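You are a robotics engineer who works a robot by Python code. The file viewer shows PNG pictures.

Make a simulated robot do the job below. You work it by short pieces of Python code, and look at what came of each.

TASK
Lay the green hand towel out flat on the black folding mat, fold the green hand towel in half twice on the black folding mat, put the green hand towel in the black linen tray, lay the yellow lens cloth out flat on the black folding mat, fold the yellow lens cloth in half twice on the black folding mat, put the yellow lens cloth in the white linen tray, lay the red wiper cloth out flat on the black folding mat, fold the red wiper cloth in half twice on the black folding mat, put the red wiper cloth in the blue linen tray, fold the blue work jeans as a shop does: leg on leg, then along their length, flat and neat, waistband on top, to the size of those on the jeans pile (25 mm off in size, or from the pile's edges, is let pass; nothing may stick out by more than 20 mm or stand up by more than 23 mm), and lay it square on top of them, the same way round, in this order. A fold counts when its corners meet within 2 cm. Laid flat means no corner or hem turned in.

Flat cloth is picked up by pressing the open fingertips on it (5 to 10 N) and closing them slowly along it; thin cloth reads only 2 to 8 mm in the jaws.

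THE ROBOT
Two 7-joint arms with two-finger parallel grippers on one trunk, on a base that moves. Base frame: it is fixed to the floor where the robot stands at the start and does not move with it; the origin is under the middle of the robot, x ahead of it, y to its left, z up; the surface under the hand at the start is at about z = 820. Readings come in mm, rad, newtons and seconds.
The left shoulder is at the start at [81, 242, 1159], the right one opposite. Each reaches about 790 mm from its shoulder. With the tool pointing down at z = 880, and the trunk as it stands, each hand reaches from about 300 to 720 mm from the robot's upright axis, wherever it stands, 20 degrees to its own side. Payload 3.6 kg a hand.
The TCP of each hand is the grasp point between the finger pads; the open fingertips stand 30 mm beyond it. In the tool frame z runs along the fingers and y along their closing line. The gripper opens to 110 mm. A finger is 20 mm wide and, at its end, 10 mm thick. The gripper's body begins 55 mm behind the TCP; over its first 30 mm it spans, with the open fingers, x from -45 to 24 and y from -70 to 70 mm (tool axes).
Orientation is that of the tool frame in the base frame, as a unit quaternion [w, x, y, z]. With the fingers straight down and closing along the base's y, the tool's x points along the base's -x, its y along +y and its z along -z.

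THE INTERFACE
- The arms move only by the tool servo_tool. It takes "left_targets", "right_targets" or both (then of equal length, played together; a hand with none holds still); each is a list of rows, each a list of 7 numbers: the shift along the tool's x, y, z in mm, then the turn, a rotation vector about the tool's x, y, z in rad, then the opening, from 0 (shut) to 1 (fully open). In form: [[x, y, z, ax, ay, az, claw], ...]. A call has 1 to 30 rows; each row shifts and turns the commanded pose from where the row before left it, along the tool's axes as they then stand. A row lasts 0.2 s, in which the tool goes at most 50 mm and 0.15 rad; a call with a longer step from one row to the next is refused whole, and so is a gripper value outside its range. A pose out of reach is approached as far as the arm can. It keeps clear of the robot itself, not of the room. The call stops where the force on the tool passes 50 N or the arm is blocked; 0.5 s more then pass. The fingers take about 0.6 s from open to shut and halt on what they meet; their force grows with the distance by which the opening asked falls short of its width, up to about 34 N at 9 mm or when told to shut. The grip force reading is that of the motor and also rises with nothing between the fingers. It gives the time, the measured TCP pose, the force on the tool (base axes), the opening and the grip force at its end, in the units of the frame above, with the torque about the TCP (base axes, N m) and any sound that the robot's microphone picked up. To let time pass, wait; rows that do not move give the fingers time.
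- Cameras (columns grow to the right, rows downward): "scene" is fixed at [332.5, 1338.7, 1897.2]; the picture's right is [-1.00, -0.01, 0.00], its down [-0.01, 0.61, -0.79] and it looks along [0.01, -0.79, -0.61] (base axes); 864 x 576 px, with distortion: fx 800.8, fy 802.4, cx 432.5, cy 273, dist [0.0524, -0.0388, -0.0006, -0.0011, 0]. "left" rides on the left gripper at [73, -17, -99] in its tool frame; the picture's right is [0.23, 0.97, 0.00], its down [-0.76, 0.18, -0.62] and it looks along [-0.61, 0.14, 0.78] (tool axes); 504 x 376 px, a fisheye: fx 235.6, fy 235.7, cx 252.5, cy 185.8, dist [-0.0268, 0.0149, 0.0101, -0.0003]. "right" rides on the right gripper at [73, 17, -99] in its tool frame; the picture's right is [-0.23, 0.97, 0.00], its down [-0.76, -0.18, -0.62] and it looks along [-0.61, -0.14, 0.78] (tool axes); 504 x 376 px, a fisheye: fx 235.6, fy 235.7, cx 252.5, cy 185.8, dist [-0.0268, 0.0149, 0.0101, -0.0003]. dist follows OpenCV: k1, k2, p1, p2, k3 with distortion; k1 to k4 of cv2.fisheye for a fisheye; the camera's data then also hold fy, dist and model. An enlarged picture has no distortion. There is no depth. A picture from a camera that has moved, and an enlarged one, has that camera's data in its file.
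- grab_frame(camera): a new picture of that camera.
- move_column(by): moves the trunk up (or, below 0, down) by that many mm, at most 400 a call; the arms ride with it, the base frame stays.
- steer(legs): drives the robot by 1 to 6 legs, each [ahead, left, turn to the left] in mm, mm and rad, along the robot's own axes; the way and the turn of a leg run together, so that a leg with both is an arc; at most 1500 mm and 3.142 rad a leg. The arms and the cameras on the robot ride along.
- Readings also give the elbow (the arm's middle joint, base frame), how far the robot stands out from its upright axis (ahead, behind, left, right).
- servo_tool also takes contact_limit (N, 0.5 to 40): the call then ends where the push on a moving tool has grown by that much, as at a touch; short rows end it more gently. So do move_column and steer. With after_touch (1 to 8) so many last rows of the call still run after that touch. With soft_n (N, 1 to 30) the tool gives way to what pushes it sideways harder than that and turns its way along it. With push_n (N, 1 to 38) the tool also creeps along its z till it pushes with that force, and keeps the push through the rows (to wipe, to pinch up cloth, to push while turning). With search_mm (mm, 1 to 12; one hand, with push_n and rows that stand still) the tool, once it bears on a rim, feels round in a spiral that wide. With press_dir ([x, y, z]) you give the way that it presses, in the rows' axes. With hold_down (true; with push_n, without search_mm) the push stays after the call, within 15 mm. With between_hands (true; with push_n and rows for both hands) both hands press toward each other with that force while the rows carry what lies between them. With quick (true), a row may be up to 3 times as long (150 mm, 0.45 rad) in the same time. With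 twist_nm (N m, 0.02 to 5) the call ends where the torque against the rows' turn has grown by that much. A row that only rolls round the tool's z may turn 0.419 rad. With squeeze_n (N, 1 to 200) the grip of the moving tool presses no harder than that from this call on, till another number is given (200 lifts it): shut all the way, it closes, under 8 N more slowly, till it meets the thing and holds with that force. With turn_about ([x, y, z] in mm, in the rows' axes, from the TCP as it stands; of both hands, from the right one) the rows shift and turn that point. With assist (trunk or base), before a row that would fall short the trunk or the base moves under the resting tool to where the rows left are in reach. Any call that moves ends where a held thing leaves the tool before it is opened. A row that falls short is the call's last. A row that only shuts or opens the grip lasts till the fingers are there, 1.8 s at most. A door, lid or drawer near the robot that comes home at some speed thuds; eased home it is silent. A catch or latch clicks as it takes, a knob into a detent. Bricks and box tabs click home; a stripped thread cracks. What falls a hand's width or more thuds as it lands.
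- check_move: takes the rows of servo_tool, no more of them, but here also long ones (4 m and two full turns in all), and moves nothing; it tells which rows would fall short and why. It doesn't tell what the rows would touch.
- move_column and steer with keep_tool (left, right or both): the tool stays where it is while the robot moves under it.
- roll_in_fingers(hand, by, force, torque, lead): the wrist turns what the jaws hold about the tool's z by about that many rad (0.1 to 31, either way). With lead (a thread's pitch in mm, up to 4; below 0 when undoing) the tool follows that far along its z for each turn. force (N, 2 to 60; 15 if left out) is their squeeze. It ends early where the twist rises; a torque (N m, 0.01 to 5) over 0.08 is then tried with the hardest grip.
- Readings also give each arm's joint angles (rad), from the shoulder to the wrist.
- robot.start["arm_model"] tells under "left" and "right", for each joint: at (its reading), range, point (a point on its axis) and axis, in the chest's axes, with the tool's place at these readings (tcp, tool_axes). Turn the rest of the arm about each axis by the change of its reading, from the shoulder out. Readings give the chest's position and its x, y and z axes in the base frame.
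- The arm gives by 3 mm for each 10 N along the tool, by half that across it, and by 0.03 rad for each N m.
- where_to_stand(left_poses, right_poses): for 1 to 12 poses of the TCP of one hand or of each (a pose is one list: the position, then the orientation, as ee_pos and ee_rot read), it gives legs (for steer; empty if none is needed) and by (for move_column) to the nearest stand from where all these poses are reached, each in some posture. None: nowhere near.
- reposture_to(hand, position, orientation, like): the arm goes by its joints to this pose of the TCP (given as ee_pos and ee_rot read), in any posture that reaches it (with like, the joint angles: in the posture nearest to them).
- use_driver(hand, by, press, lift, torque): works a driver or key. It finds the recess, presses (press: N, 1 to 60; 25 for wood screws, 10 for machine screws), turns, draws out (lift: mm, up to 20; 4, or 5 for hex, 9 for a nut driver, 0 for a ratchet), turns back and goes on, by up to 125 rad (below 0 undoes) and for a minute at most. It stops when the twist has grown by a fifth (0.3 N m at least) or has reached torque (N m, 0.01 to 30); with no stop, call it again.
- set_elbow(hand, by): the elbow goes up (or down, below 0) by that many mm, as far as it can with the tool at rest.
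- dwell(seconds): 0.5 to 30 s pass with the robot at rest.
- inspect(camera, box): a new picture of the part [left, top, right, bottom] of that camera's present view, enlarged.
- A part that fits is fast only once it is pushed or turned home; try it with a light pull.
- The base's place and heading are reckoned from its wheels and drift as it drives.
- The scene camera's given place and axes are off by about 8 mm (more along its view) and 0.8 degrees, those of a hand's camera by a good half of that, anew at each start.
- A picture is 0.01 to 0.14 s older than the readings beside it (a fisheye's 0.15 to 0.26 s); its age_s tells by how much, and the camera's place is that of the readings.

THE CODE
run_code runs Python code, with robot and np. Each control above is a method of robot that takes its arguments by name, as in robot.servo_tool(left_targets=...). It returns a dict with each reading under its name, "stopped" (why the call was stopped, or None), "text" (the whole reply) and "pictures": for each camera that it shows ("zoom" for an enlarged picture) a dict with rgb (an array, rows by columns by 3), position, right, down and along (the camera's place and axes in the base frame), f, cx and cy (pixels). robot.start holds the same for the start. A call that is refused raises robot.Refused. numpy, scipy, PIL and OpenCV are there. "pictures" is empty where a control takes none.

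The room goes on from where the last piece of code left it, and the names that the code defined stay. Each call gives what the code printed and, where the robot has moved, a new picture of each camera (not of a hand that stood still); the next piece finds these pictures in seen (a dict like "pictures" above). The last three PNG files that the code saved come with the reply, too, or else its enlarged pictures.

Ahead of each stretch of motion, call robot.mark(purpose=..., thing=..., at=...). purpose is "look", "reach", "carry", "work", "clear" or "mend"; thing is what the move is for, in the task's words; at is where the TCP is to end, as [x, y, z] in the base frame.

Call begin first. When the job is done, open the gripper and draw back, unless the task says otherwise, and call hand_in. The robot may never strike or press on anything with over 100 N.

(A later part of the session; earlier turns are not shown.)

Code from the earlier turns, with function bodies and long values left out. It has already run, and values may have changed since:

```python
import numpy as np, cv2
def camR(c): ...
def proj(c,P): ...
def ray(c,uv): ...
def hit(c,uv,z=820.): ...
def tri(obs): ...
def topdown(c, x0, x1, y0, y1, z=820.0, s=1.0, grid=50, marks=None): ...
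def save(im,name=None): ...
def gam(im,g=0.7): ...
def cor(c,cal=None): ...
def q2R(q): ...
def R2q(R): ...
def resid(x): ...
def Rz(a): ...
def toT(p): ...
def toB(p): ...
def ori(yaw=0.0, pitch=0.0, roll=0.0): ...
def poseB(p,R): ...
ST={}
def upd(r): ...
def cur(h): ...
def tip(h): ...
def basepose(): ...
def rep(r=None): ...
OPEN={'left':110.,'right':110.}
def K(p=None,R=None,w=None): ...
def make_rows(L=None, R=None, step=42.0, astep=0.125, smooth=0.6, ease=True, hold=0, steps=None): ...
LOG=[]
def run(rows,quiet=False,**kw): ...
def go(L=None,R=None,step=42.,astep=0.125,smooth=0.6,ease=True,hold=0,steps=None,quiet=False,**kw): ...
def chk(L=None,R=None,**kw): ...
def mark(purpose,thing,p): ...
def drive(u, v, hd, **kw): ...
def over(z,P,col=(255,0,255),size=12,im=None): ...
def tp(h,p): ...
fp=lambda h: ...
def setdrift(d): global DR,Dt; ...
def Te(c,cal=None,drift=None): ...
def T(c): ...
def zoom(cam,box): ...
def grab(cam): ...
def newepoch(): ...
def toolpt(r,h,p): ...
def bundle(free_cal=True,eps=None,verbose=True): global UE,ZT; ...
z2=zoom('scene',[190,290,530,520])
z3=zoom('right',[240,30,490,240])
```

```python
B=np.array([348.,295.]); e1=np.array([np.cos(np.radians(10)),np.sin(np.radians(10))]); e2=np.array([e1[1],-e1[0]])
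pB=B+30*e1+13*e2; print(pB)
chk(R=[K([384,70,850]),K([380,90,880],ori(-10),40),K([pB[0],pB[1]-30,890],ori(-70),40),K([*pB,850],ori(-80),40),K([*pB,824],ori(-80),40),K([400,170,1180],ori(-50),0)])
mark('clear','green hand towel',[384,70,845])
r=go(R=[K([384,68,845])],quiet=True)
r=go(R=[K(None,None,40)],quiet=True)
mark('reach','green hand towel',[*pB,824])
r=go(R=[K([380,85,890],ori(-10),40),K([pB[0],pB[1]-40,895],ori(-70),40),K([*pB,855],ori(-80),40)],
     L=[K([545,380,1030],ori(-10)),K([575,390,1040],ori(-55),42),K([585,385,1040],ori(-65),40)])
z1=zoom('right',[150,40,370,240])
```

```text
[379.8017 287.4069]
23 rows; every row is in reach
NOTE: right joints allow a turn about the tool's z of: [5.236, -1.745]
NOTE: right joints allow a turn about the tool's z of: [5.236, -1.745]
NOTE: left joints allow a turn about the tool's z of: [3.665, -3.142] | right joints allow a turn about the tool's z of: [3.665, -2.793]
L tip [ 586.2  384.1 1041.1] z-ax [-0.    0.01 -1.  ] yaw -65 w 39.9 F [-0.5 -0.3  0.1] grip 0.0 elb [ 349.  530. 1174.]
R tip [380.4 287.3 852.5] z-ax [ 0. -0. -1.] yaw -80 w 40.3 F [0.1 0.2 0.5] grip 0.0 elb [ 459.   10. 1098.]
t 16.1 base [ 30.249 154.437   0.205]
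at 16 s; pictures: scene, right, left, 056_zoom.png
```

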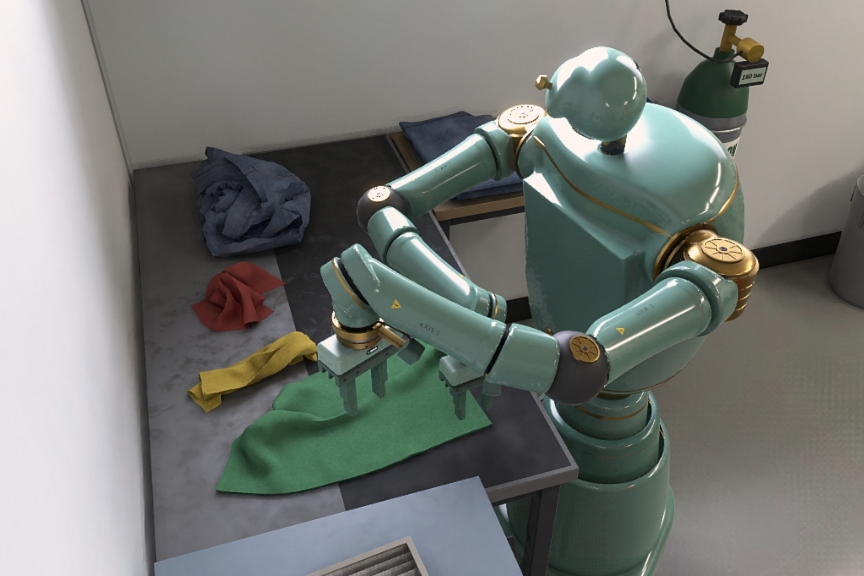

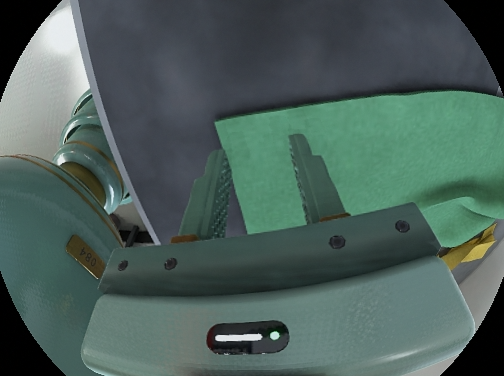

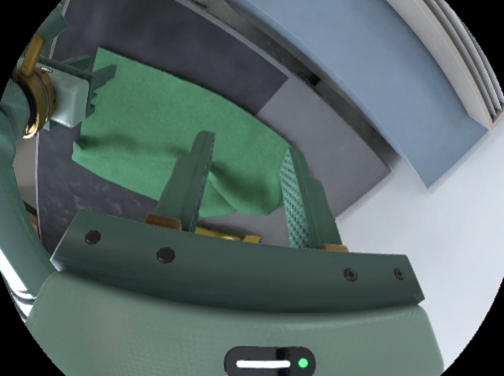

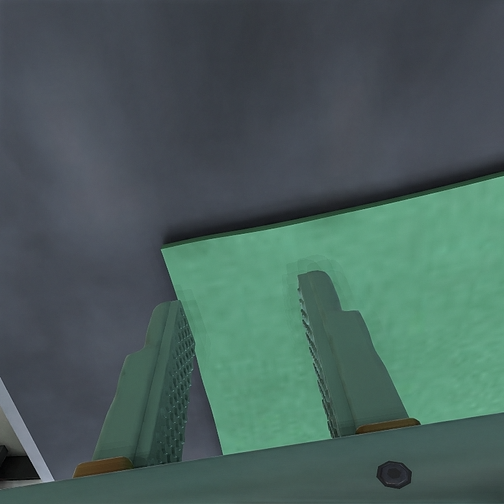

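```python
lib8=r'''
def foot(p,yaw,w):
    R=ori(yaw); out=[]
    for s in (-1,1):
        out.append([np.array([p[0],p[1],0])+R@np.array([x,s*y,0]) for x,y in((-10,w/2),(10,w/2),(10,w/2+10),(-10,w/2+10))])
    return out
def td(z,u0,u1,v0,v1,h=822.,s=None,grid=None,feet=(),marks=None,g=0.75,show=True):
    s=s or min(900/(v1-v0),800/(u1-u0)); grid=grid or (10 if s>4 else 20 if s>2.2 else 50)
    im=gam(topdown(T(z),u0,u1,v0,v1,z=h,s=s,grid=grid,marks=marks),g)
    for f in feet:
        for q in foot(*f):
            cv2.polylines(im,[np.array([[(v1-k[1])*s,(u1-k[0])*s] for k in q]).round().astype(np.int32)],True,(255,0,255),1,cv2.LINE_AA)
    if show: save(im)
    return im
def zat(cam,P,r):
    # zoom around table-frame points with margin r (mm)
    g=T(grab(cam)); P=np.atleast_2d(np.array(P,float))
    Q=np.vstack([P+d for d in ([r,0,0],[-r,0,0],[0,r,0],[0,-r,0],[0,0,r*.5])])
    uv=proj(g,Q); H,W=g['rgb'].shape[:2]
    lo=np.clip(uv.min(0),0,[W-9,H-9]); hi=np.clip(uv.max(0),lo+8,[W,H])
    return zoom(cam,[lo[0],lo[1],hi[0],hi[1]])
def pinch(hs,n=7.,rows=5,pre=2):
    kw={}
    for h in hs:
        w=OPEN[h]/110
        kw[h+'_targets']=[[0,0,0,0,0,0,w]]*pre+[[0,0,0,0,0,0,w*(1-(i+1)/rows)] for i in range(rows)]+[[0,0,0,0,0,0,0]]
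    return run(kw,push_n=n)
'''
open('lib.py','a').write(lib8); exec(lib8)
td(z1,300,460,230,370,h=823,feet=[(pB,-80,40)])
z2=zoom('left',[60,30,320,230])
td(z2,300,860,0,400,h=823);
```

```text
at 16 s; pictures: v011.png, v012.png
```

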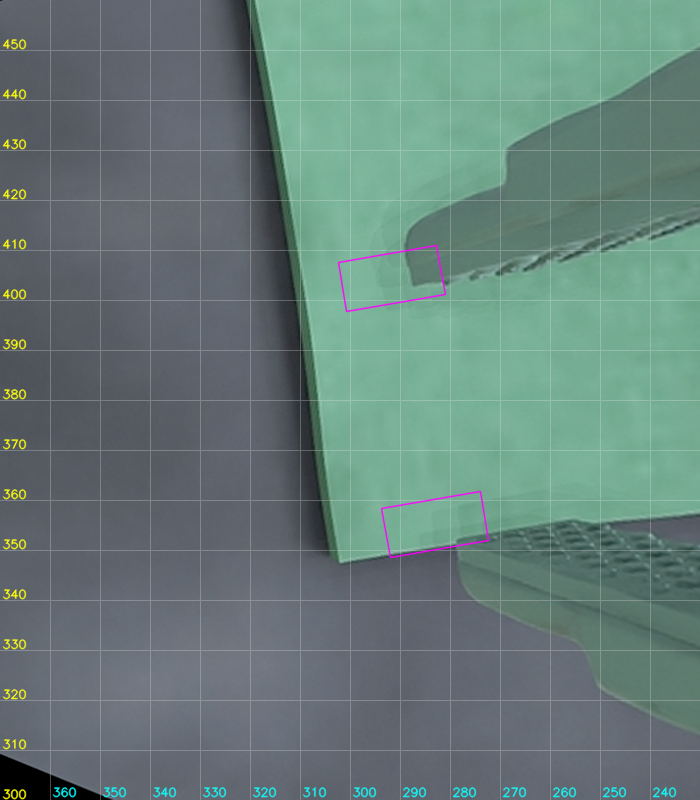

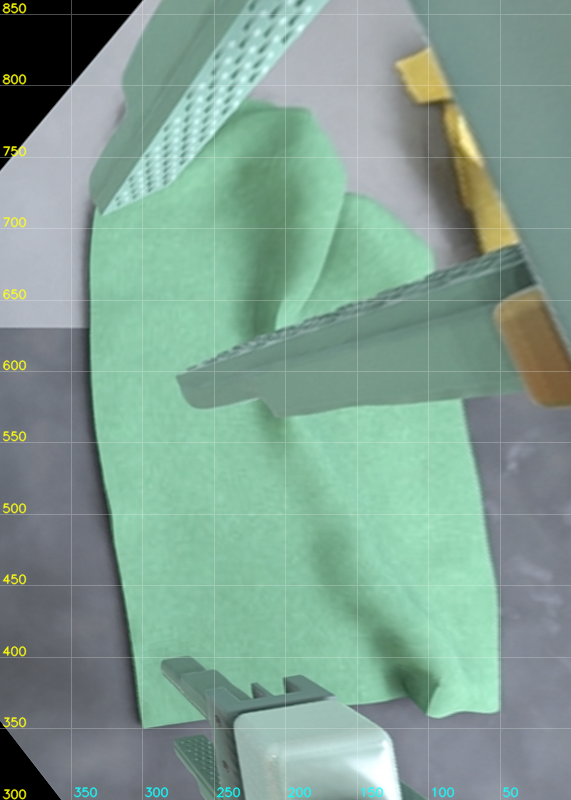

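```python
r=go(R=[K([381,293,826],ori(-80),40)],step=25)
r=pinch(['right'])
print(r['text'][-400:])
z1=zoom('right',[170,70,350,220])
```

```text
NOTE: right joints allow a turn about the tool's z of: [3.665, -2.793]
L tip [ 586.4  384.4 1041.1] z-ax [-0.    0.01 -1.  ] yaw -65 w 39.9 F [ 0.4 -0.  -0.2] grip 0.1 elb [ 349.  530. 1174.]
R tip [382.4 294.  828.2] z-ax [-0.01  0.   -1.  ] yaw -80 w 40.3 F [-0.4 -0.2 -0.4] grip 0.1 elb [ 452.   14. 1083.]
t 16.9 base [ 30.249 154.437   0.205]
NOTE: right joints allow a turn about the tool's z of: [3.665, -2.793]
L tip [ 586.   384.5 1041.3] z-ax [-0.    0.01 -1.  ] yaw -65 w 39.9 F [ 0.4 -0.1  0.2] grip 0.1 elb [ 349.  530. 1174.]
R tip [383.3 294.5 824.1] z-ax [-0.  0. -1.] yaw -80 w 4.4 F [-0.5  1.2  5.4] grip 34.2 elb [ 452.   17. 1083.]
t 19.9 base [ 30.249 154.437   0.205]
 -1.705, 1.707, -2.363, 1.761, -0.375]
right_elbow: [422.0, 169.4, 1083.1]
right joints allow a turn about the tool's z of: [3.665, -2.793]
trunk travel left (down, up): [-275.0, 488.0]
robot x, y, heading: [-21.2, 154.3, 0.553]
stands out: [651.0, 321.0, 376.0, 299.0]
chest position: [31.7, 186.6, 1160.2]
chest axes: [[0.8377, 0.5183, -0.1723], [-0.5262, 0.8504, -0.0001], [0.1465, 0.0907, 0.985]]
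at 20 s; pictures: scene, right, 061_zoom.png
```

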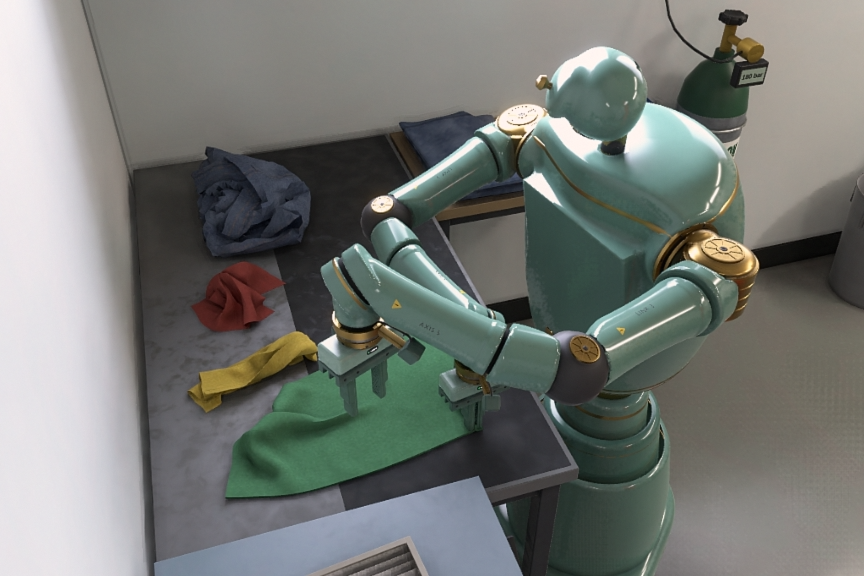

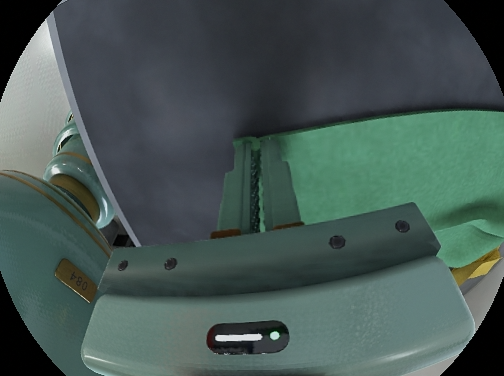

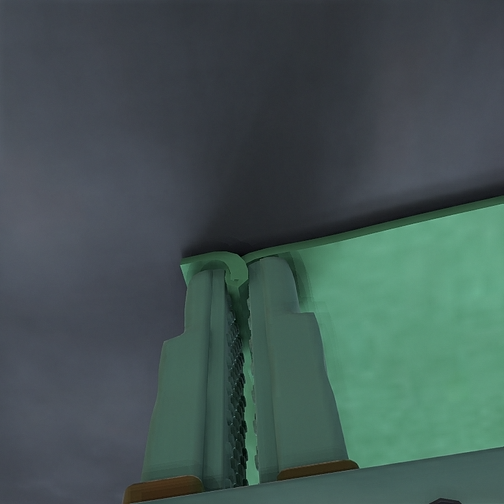

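```python
mark('carry','green hand towel',[385,170,1170])
r=go(R=[K([378,275,900],ori(-80)),K([375,220,1040],ori(-70)),K([385,170,1170],ori(-60))],step=36)
z1=zoom('left',[60,30,320,230]); z2=zoom('scene',[190,200,530,500])
```

```text
NOTE: right joints allow a turn about the tool's z of: [4.363, -1.92]
L tip [ 586.2  384.5 1041.1] z-ax [-0.    0.01 -1.  ] yaw -65 w 39.9 F [-0.8  0.1  0.5] grip 0.1 elb [ 349.  530. 1174.]
R tip [ 383.9  169.  1166.3] z-ax [ 0.01  0.   -1.  ] yaw -60 w 4.3 F [-1.3 -0.1 -0.5] grip 34.4 elb [ 431. -103. 1306.]
t 22.8 base [ 30.249 154.437   0.205]
at 23 s; pictures: scene, right, 064_zoom.png, 065_zoom.png
```

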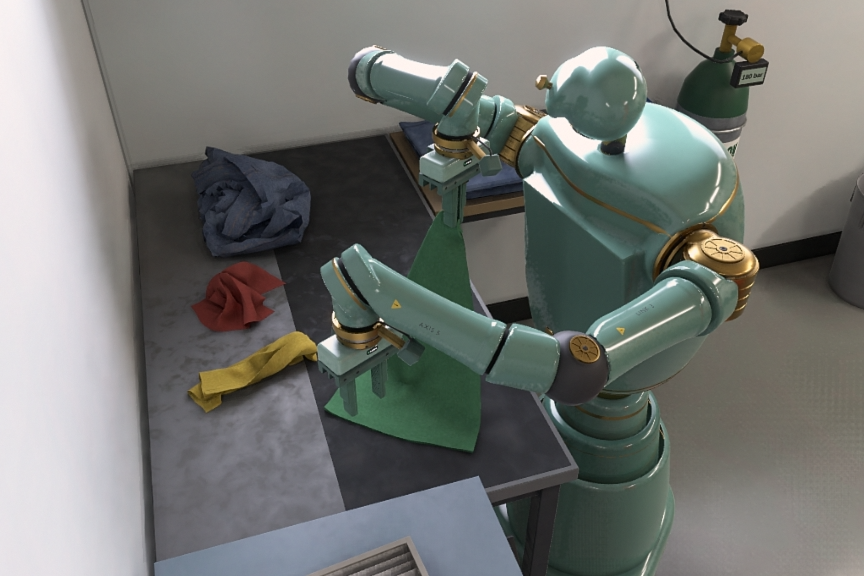

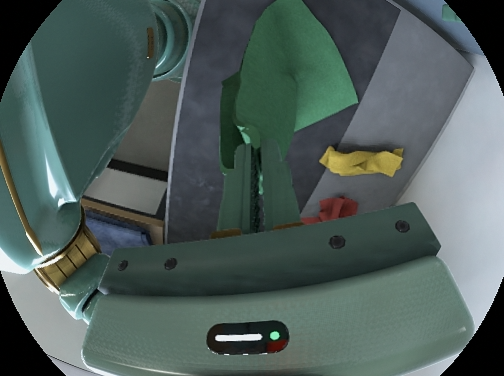

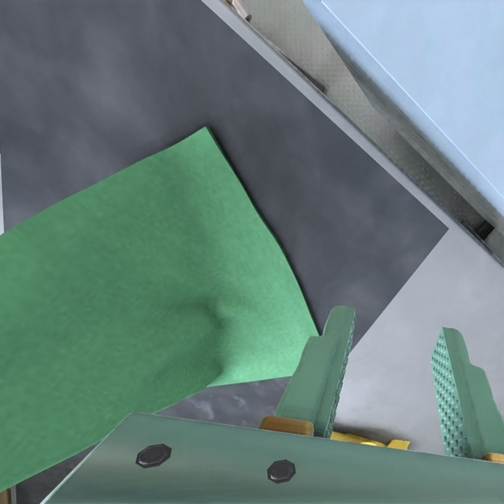

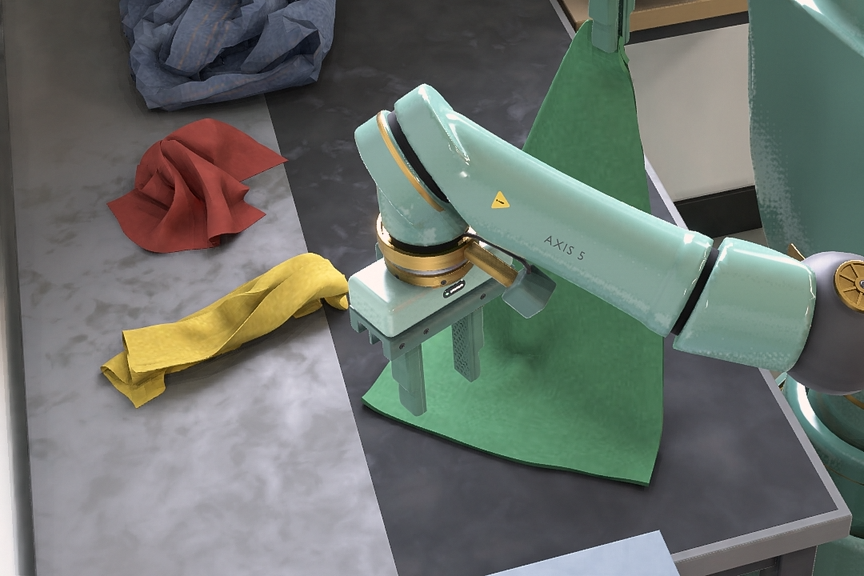

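```python
z3=zoom('right',[190,0,380,200]); z4=zoom('scene',[380,180,520,330]); z5=zoom('left',[0,60,180,300])
print(hit(T(z1),(207,127),824),hit(T(z2),(652,484),824),hit(T(z2),(363,399),824))
```

```text
[403.4577 346.8502 824.    ] [400.1319 348.5886 824.    ] [618.5954 175.2177 824.    ]
at 26 s; pictures: 067_zoom.png, 068_zoom.png, 069_zoom.png
```

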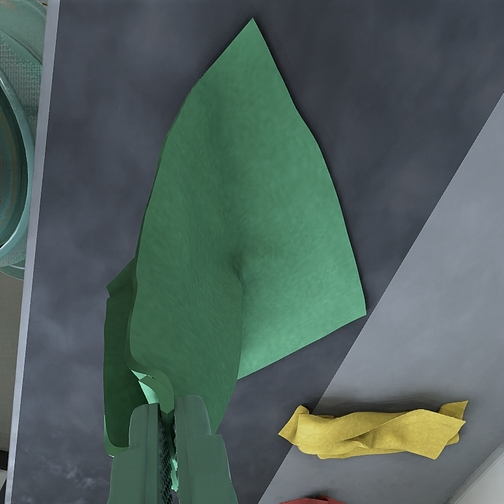

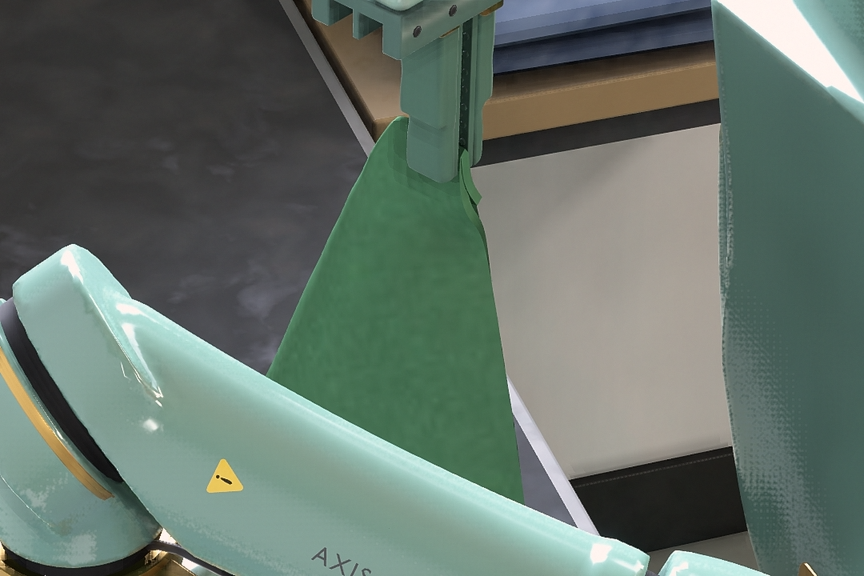

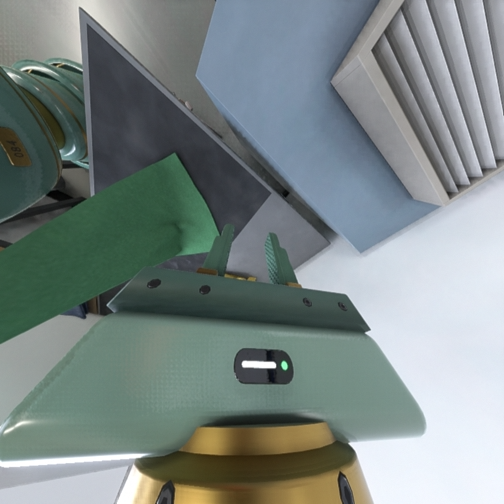

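```python
C=np.array([403.,347.]); ang=np.radians(-118); e1=np.array([np.cos(ang),np.sin(ang)]); e2=np.array([-e1[1],e1[0]])
pC=C+31*e1+15*e2; print(pC)
mark('reach','green hand towel',[*pC,824])
r=go(L=[K([450,350,930],ori(-38),40),K([*pC,860],ori(-28),40)])
z1=zoom('left',[150,40,370,240]); td(z1,330,480,240,400,h=824,feet=[(pC,-28,40)]);
```

```text
[401.6906 312.5866]
NOTE: left joints allow a turn about the tool's z of: [4.887, -1.571]
L tip [403.1 309.5 859.1] z-ax [ 0.   -0.01 -1.  ] yaw -28 w 39.9 F [-0.3 -0.4  0.5] grip 0.1 elb [ 305.  584. 1078.]
R tip [ 383.9  169.3 1165.8] z-ax [ 0.  0. -1.] yaw -60 w 4.3 F [ 0.8 -0.8 -0.4] grip 33.8 elb [ 434. -104. 1304.]
t 28.5 base [ 30.249 154.437   0.205]
at 29 s; pictures: scene, left, v013.png
```

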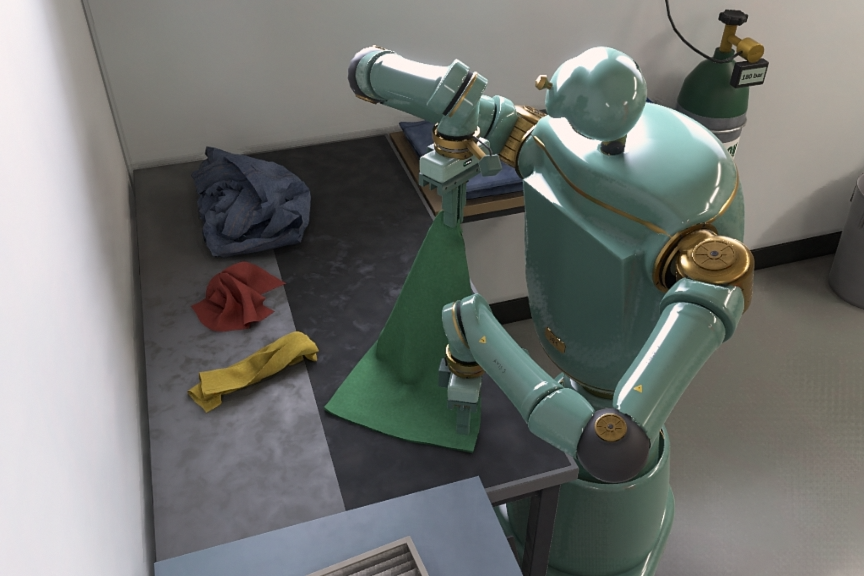

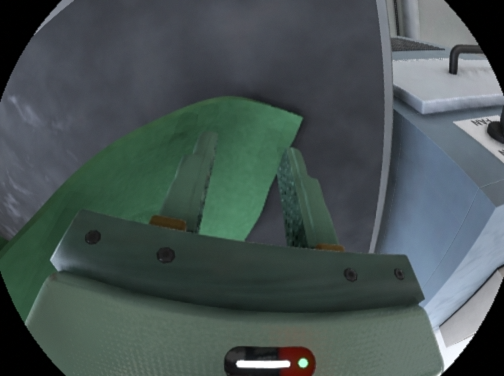

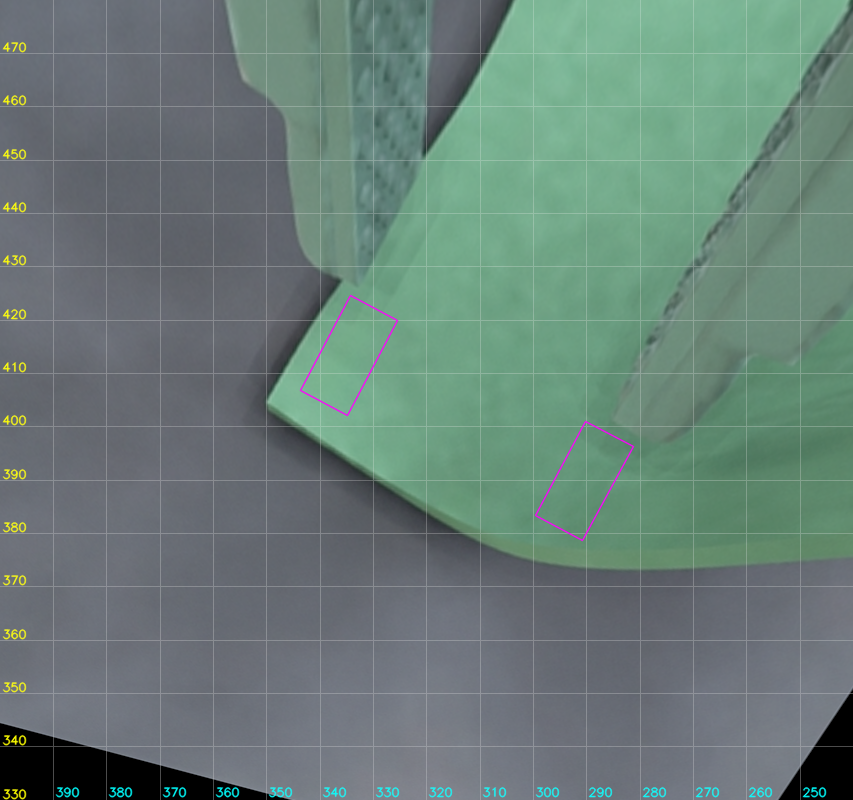

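```python
r=go(L=[K([404,316,827],ori(-30),38)],step=25,quiet=True)
r=pinch(['left'])
if ST['left_width']>1.5:
    mark('carry','green hand towel',[575,275,1125])
    r=go(L=[K([410,305,900],ori(-28)),K([480,285,1060],ori(-10)),K([570,270,1125],ori(0))],
         R=[K([395,120,1160],ori(-50)),K([480,-40,1135],ori(-15)),K([570,-90,1125],ori(0))],step=36,hold=2)
    z2=zoom('scene',[200,120,480,440])
```

```text
NOTE: left joints allow a turn about the tool's z of: [4.712, -1.745]
NOTE: left joints allow a turn about the tool's z of: [4.712, -1.745]
L tip [402.8 316.5 823.4] z-ax [-0. -0. -1.] yaw -30 w 3.6 F [ 0.1 -2.2  6.3] grip 23.1 elb [ 296.  586. 1053.]
R tip [ 382.4  168.2 1166.5] z-ax [ 0.  0. -1.] yaw -60 w 4.3 F [ 0.2  1.3 -3. ] grip 34.1 elb [ 434. -104. 1304.]
t 31.9 base [ 30.249 154.437   0.205]
NOTE: right hand out of reach, approached as far as the arm can: row 12 (row 12: joint 7 at its end (1 is at the shoulder); short by 5.0 mm and 0.017 rad) | left joints allow a turn about the tool's z of: [5.061, -1.571] | right joints allow a turn about the tool's z of: [5.934, 0.0]
L tip [ 570.   268.6 1122.4] z-ax [ 0.  0. -1.] yaw 0 w 3.6 F [-0.6 -0.3 -0.2] grip 22.9 elb [ 349.  443. 1270.]
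R tip [ 566.2  -85.5 1126. ] z-ax [-0.  0. -1.] yaw -1 w 4.1 F [0.6 0.9 0.4] grip 34.2 elb [ 337. -260. 1334.]
t 35.0 base [ 30.155 154.471   0.205]
at 35 s; pictures: scene, right, left, 076_zoom.png
```

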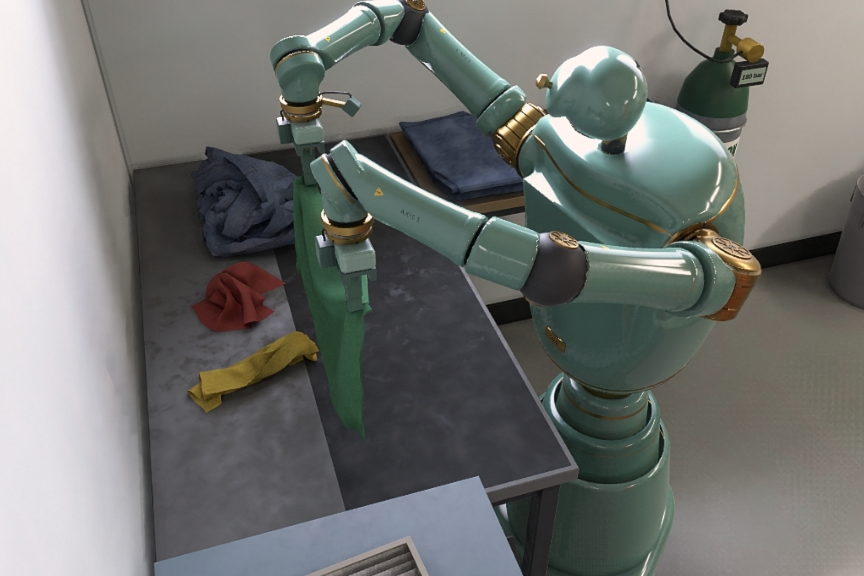

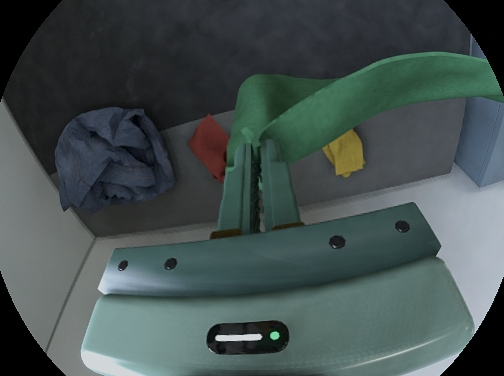

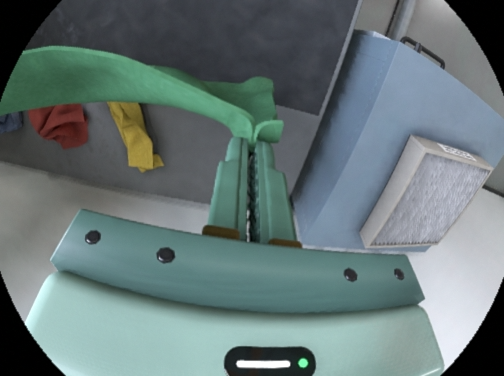

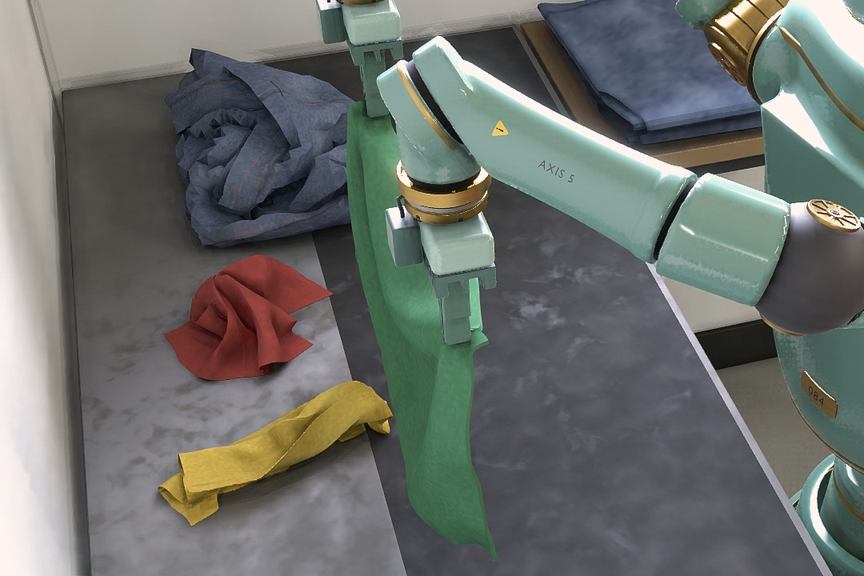

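```python
Lk=[K([545,275,1100]),K([440,278,945]),K([360,279,858]),K([322,279,828])]
Rk=[K([545,-94,1100],ori(-2)),K([440,-97,945],ori(0)),K([360,-98,858]),K([322,-98,828])]
t=chk(L=Lk,R=Rk)
if 'every row' in t:
    mark('work','green hand towel',[322,279,828])
    r=go(L=Lk,R=Rk,step=32,hold=1)
    z2=zoom('scene',[260,230,560,480])
```

```text
11 rows; right hand would fall short: row 8, 9, 10, 11 (row 8: joint 4 at its end (1 is at the shoulder); short by 4.0 mm and 0.0 rad; the last pose is in reach with the trunk moved by 50.0 mm; with assist the robot looks for a place from which the rows are in reach)
at 39 s; pictures: scene
```

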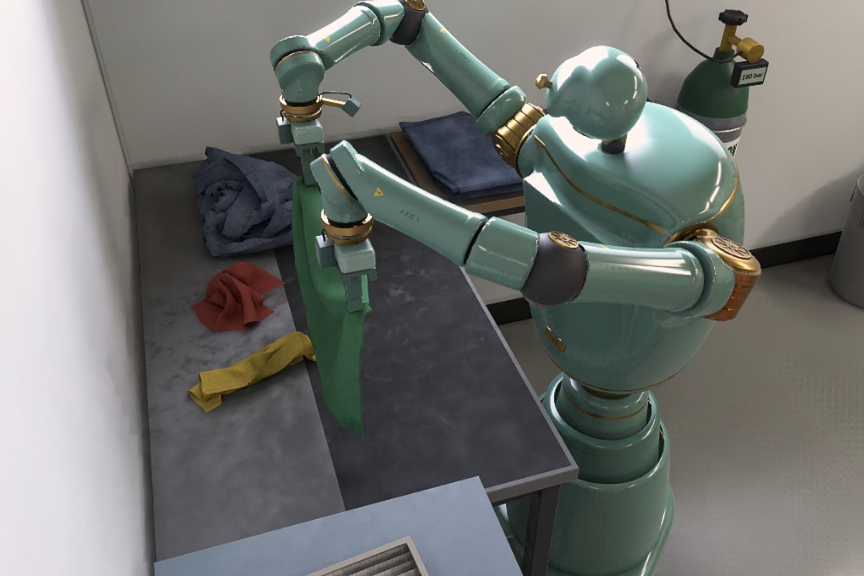

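```python
mark('carry','green hand towel',[570,269,1122])
r=drive(0,90,0,keep_tool='both'); newepoch()
gl=zoom('left',[20,0,400,260]); gr=zoom('right',[20,0,480,260]); gs=zoom('scene',[270,120,400,330])
td(gl,300,900,-300,500,h=821,grid=50); td(gr,300,900,-800,500,h=821,grid=50); save(over(gs,fp('left')+fp('right')))
```

```text
L tip [ 571.3  267.4 1123. ] z-ax [ 0.  0. -1.] yaw -0 w 3.6 F [ 0.3  1.6 -0.1] grip 22.9 elb [ 360.  446. 1265.]
R tip [ 566.6  -88.5 1125. ] z-ax [-0.   -0.01 -1.  ] yaw -1 w 4.1 F [ 0.1 -0.  -0.9] grip 34.6 elb [ 327. -255. 1343.]
t 41.3 base [ 16.988 114.675   0.08 ]
at 42 s; pictures: scene, v014.png, v015.png, v016.png
```

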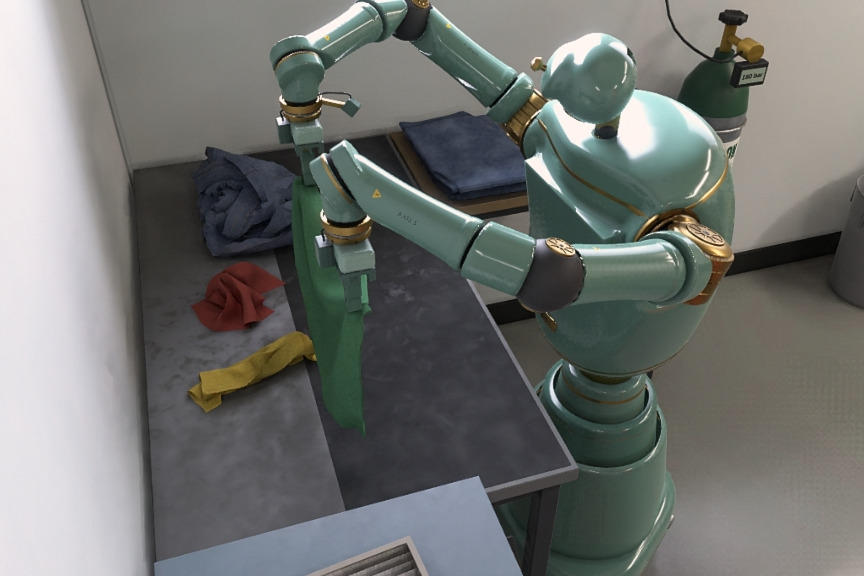

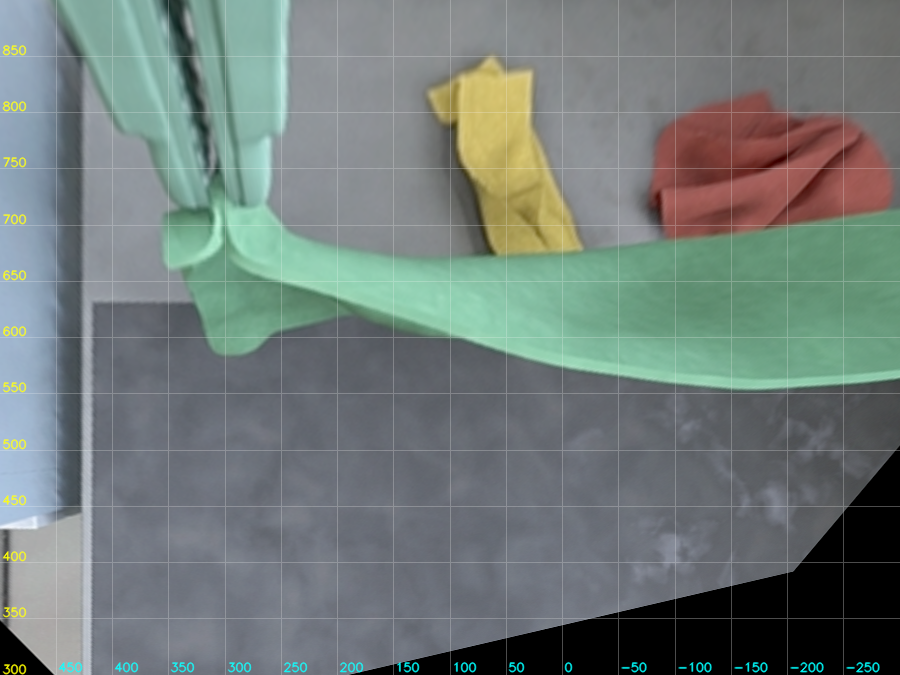

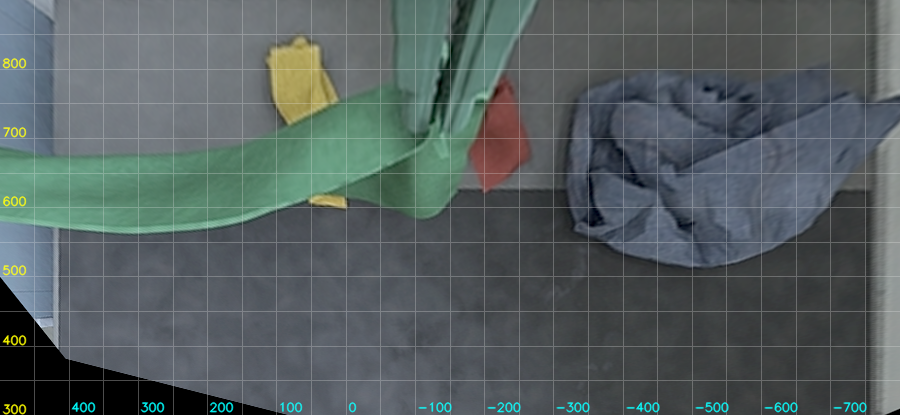

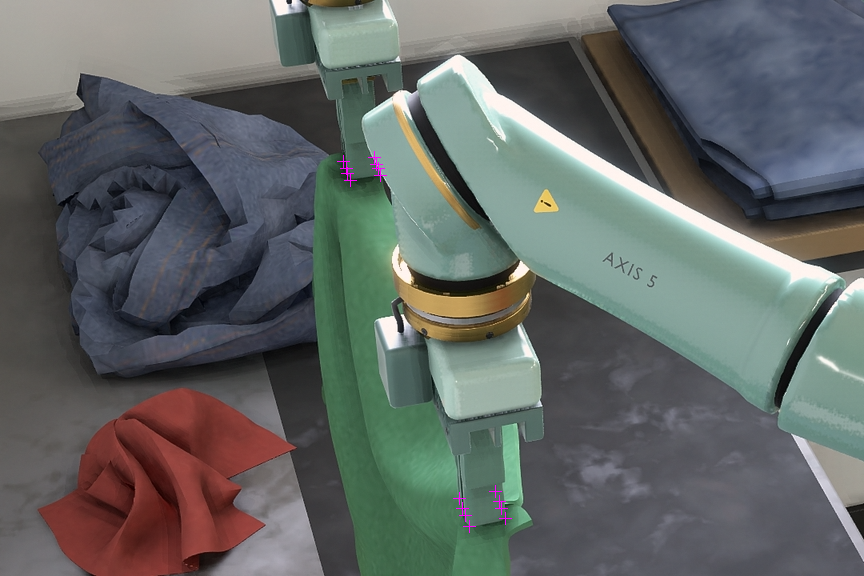

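```python
print([l for l in LOG[-1].split('\n') if 'ee_' not in l][:4], LOG[-1][-300:])
t=chk(L=Lk,R=Rk)
if 'every row' in t:
    mark('work','green hand towel',[322,279,828])
    r=go(L=Lk,R=Rk,step=32,hold=1)
    z2=zoom('scene',[260,230,560,480])
```

```text
['time_s: 41.3', 'left_contact_force: [-0.2, 1.6, -0.1]', 'left_torque: [-0.03, -0.02, -0.07]', 'left_width: 3.6'] lbow: [397.7, -129.0, 1342.7]
trunk travel left (down, up): [-274.0, 489.0]
robot x, y, heading: [-20.1, 112.4, 0.428]
stands out: [622.0, 302.0, 370.0, 472.0]
chest position: [33.8, 137.2, 1160.1]
chest axes: [[0.8953, 0.4106, -0.1727], [-0.4169, 0.909, 0.0], [0.157, 0.072, 0.985]]
cut short: leg 1
11 rows; right hand would fall short: row 11 (row 11: joint 4 at its end (1 is at the shoulder); short by 20.0 mm and 0.0 rad; the last pose is in reach with the trunk moved by 50.0 mm; with assist the robot looks for a place from which the rows are in reach)
at 42 s; pictures: scene
```

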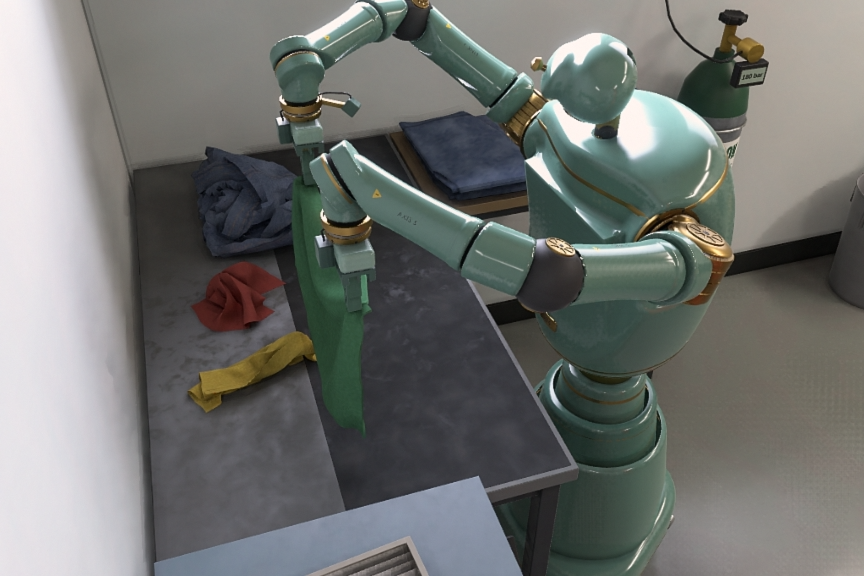

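```python
mark('work','green hand towel',[322,279,828])
r=upd(robot.move_column(by=80,keep_tool='both')); rep(r); print(ST['chest position'],ST['chest axes'],ST['trunk travel left (down, up)'])
t=chk(L=Lk,R=Rk)
if 'every row' in t:
    r=go(L=Lk,R=Rk,step=32,hold=1)
    z2=zoom('scene',[260,230,560,480])
```

```text
L tip [ 571.4  267.2 1122.5] z-ax [ 0.  0. -1.] yaw -0 w 3.6 F [-0.4 -0.4 -0.6] grip 23.3 elb [ 348.  445. 1294.]
R tip [ 567.1  -88.7 1124.3] z-ax [-0. -0. -1.] yaw -1 w 4.1 F [ 0.5  0.7 -0.4] grip 34.1 elb [ 331. -260. 1382.]
t 43.6 base [ 16.988 114.675   0.08 ]
[12.3, 127.3, 1237.5] [[0.9038, 0.4145, -0.1065], [-0.4169, 0.909, 0.0001], [0.0968, 0.0443, 0.9943]] [-354.0, 409.0]
11 rows; every row is in reach
NOTE: left joints allow a turn about the tool's z of: [4.887, -1.047] | right joints allow a turn about the tool's z of: [5.411, -1.396]
L tip [321.5 279.3 827.8] z-ax [ 0.  0. -1.] yaw -0 w 3.6 F [-0.5 -0.   0.2] grip 23.1 elb [ 267.  553. 1116.]
R tip [320.1 -96.9 830.3] z-ax [ 0. -0. -1.] yaw -0 w 4.1 F [-0.1 -0.2 -0.2] grip 33.9 elb [ 309. -343. 1201.]
t 47.3 base [ 16.988 114.675   0.08 ]
at 47 s; pictures: scene, right, left, 090_zoom.png
```

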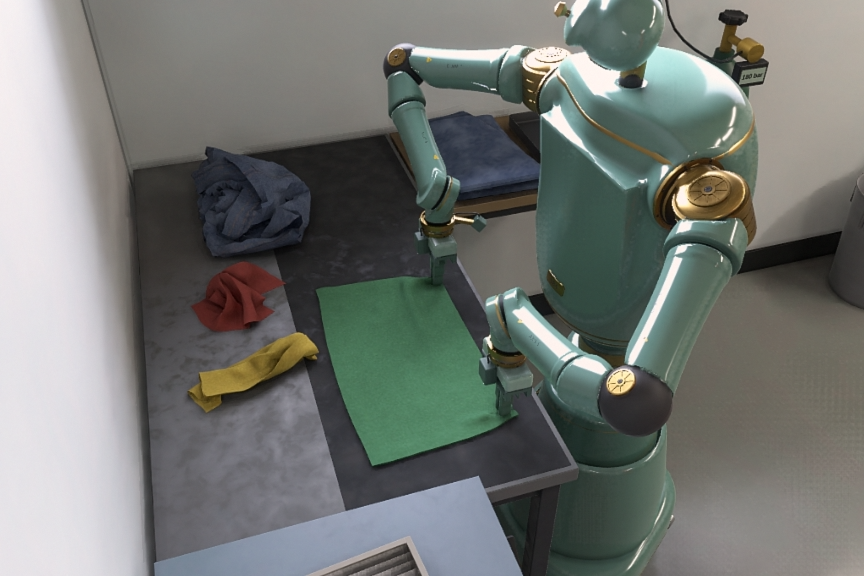

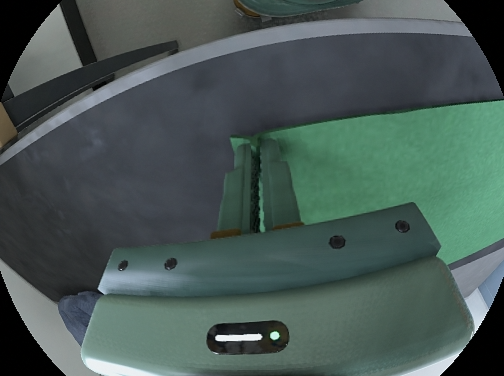

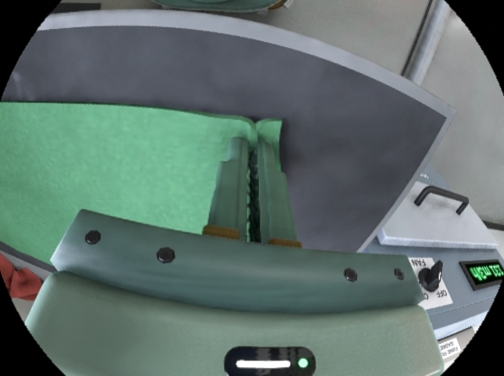

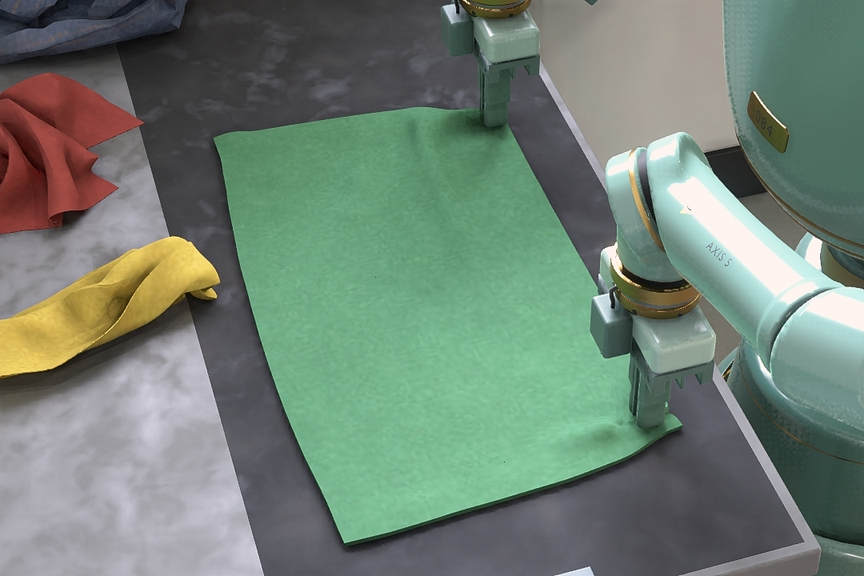

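```python
mark('clear','green hand towel',[322,297,880])
r=go(L=[K([322,297,826],None,40),K([322,297,880])],R=[K([321,-115,826],None,40),K([321,-115,880])],steps=[8,30],smooth=0.3,ease=False)
z2=zoom('scene',[290,250,550,480]); td(z2,250,650,-200,400,h=824)
zl_=zoom('left',[100,40,380,240]); zr_=zoom('right',[130,40,410,240])
td(zl_,270,440,200,370,h=824); td(zr_,270,440,-190,-20,h=824);
```

```text
NOTE: left joints allow a turn about the tool's z of: [4.887, -1.047] | right joints allow a turn about the tool's z of: [5.585, -1.047]
L tip [323.3 296.4 881.3] z-ax [ 0.  0. -1.] yaw -0 w 40.6 F [-0.  -0.7 -0.4] grip 0.0 elb [ 264.  576. 1155.]
R tip [ 321.8 -114.7  879.4] z-ax [ 0.  0. -1.] yaw -0 w 40.2 F [ 0.3  0.8 -0.4] grip 0.0 elb [ 280. -376. 1222.]
t 48.8 base [ 16.988 114.675   0.08 ]
at 49 s; pictures: scene, right, left, v017.png, v018.png, v019.png
```

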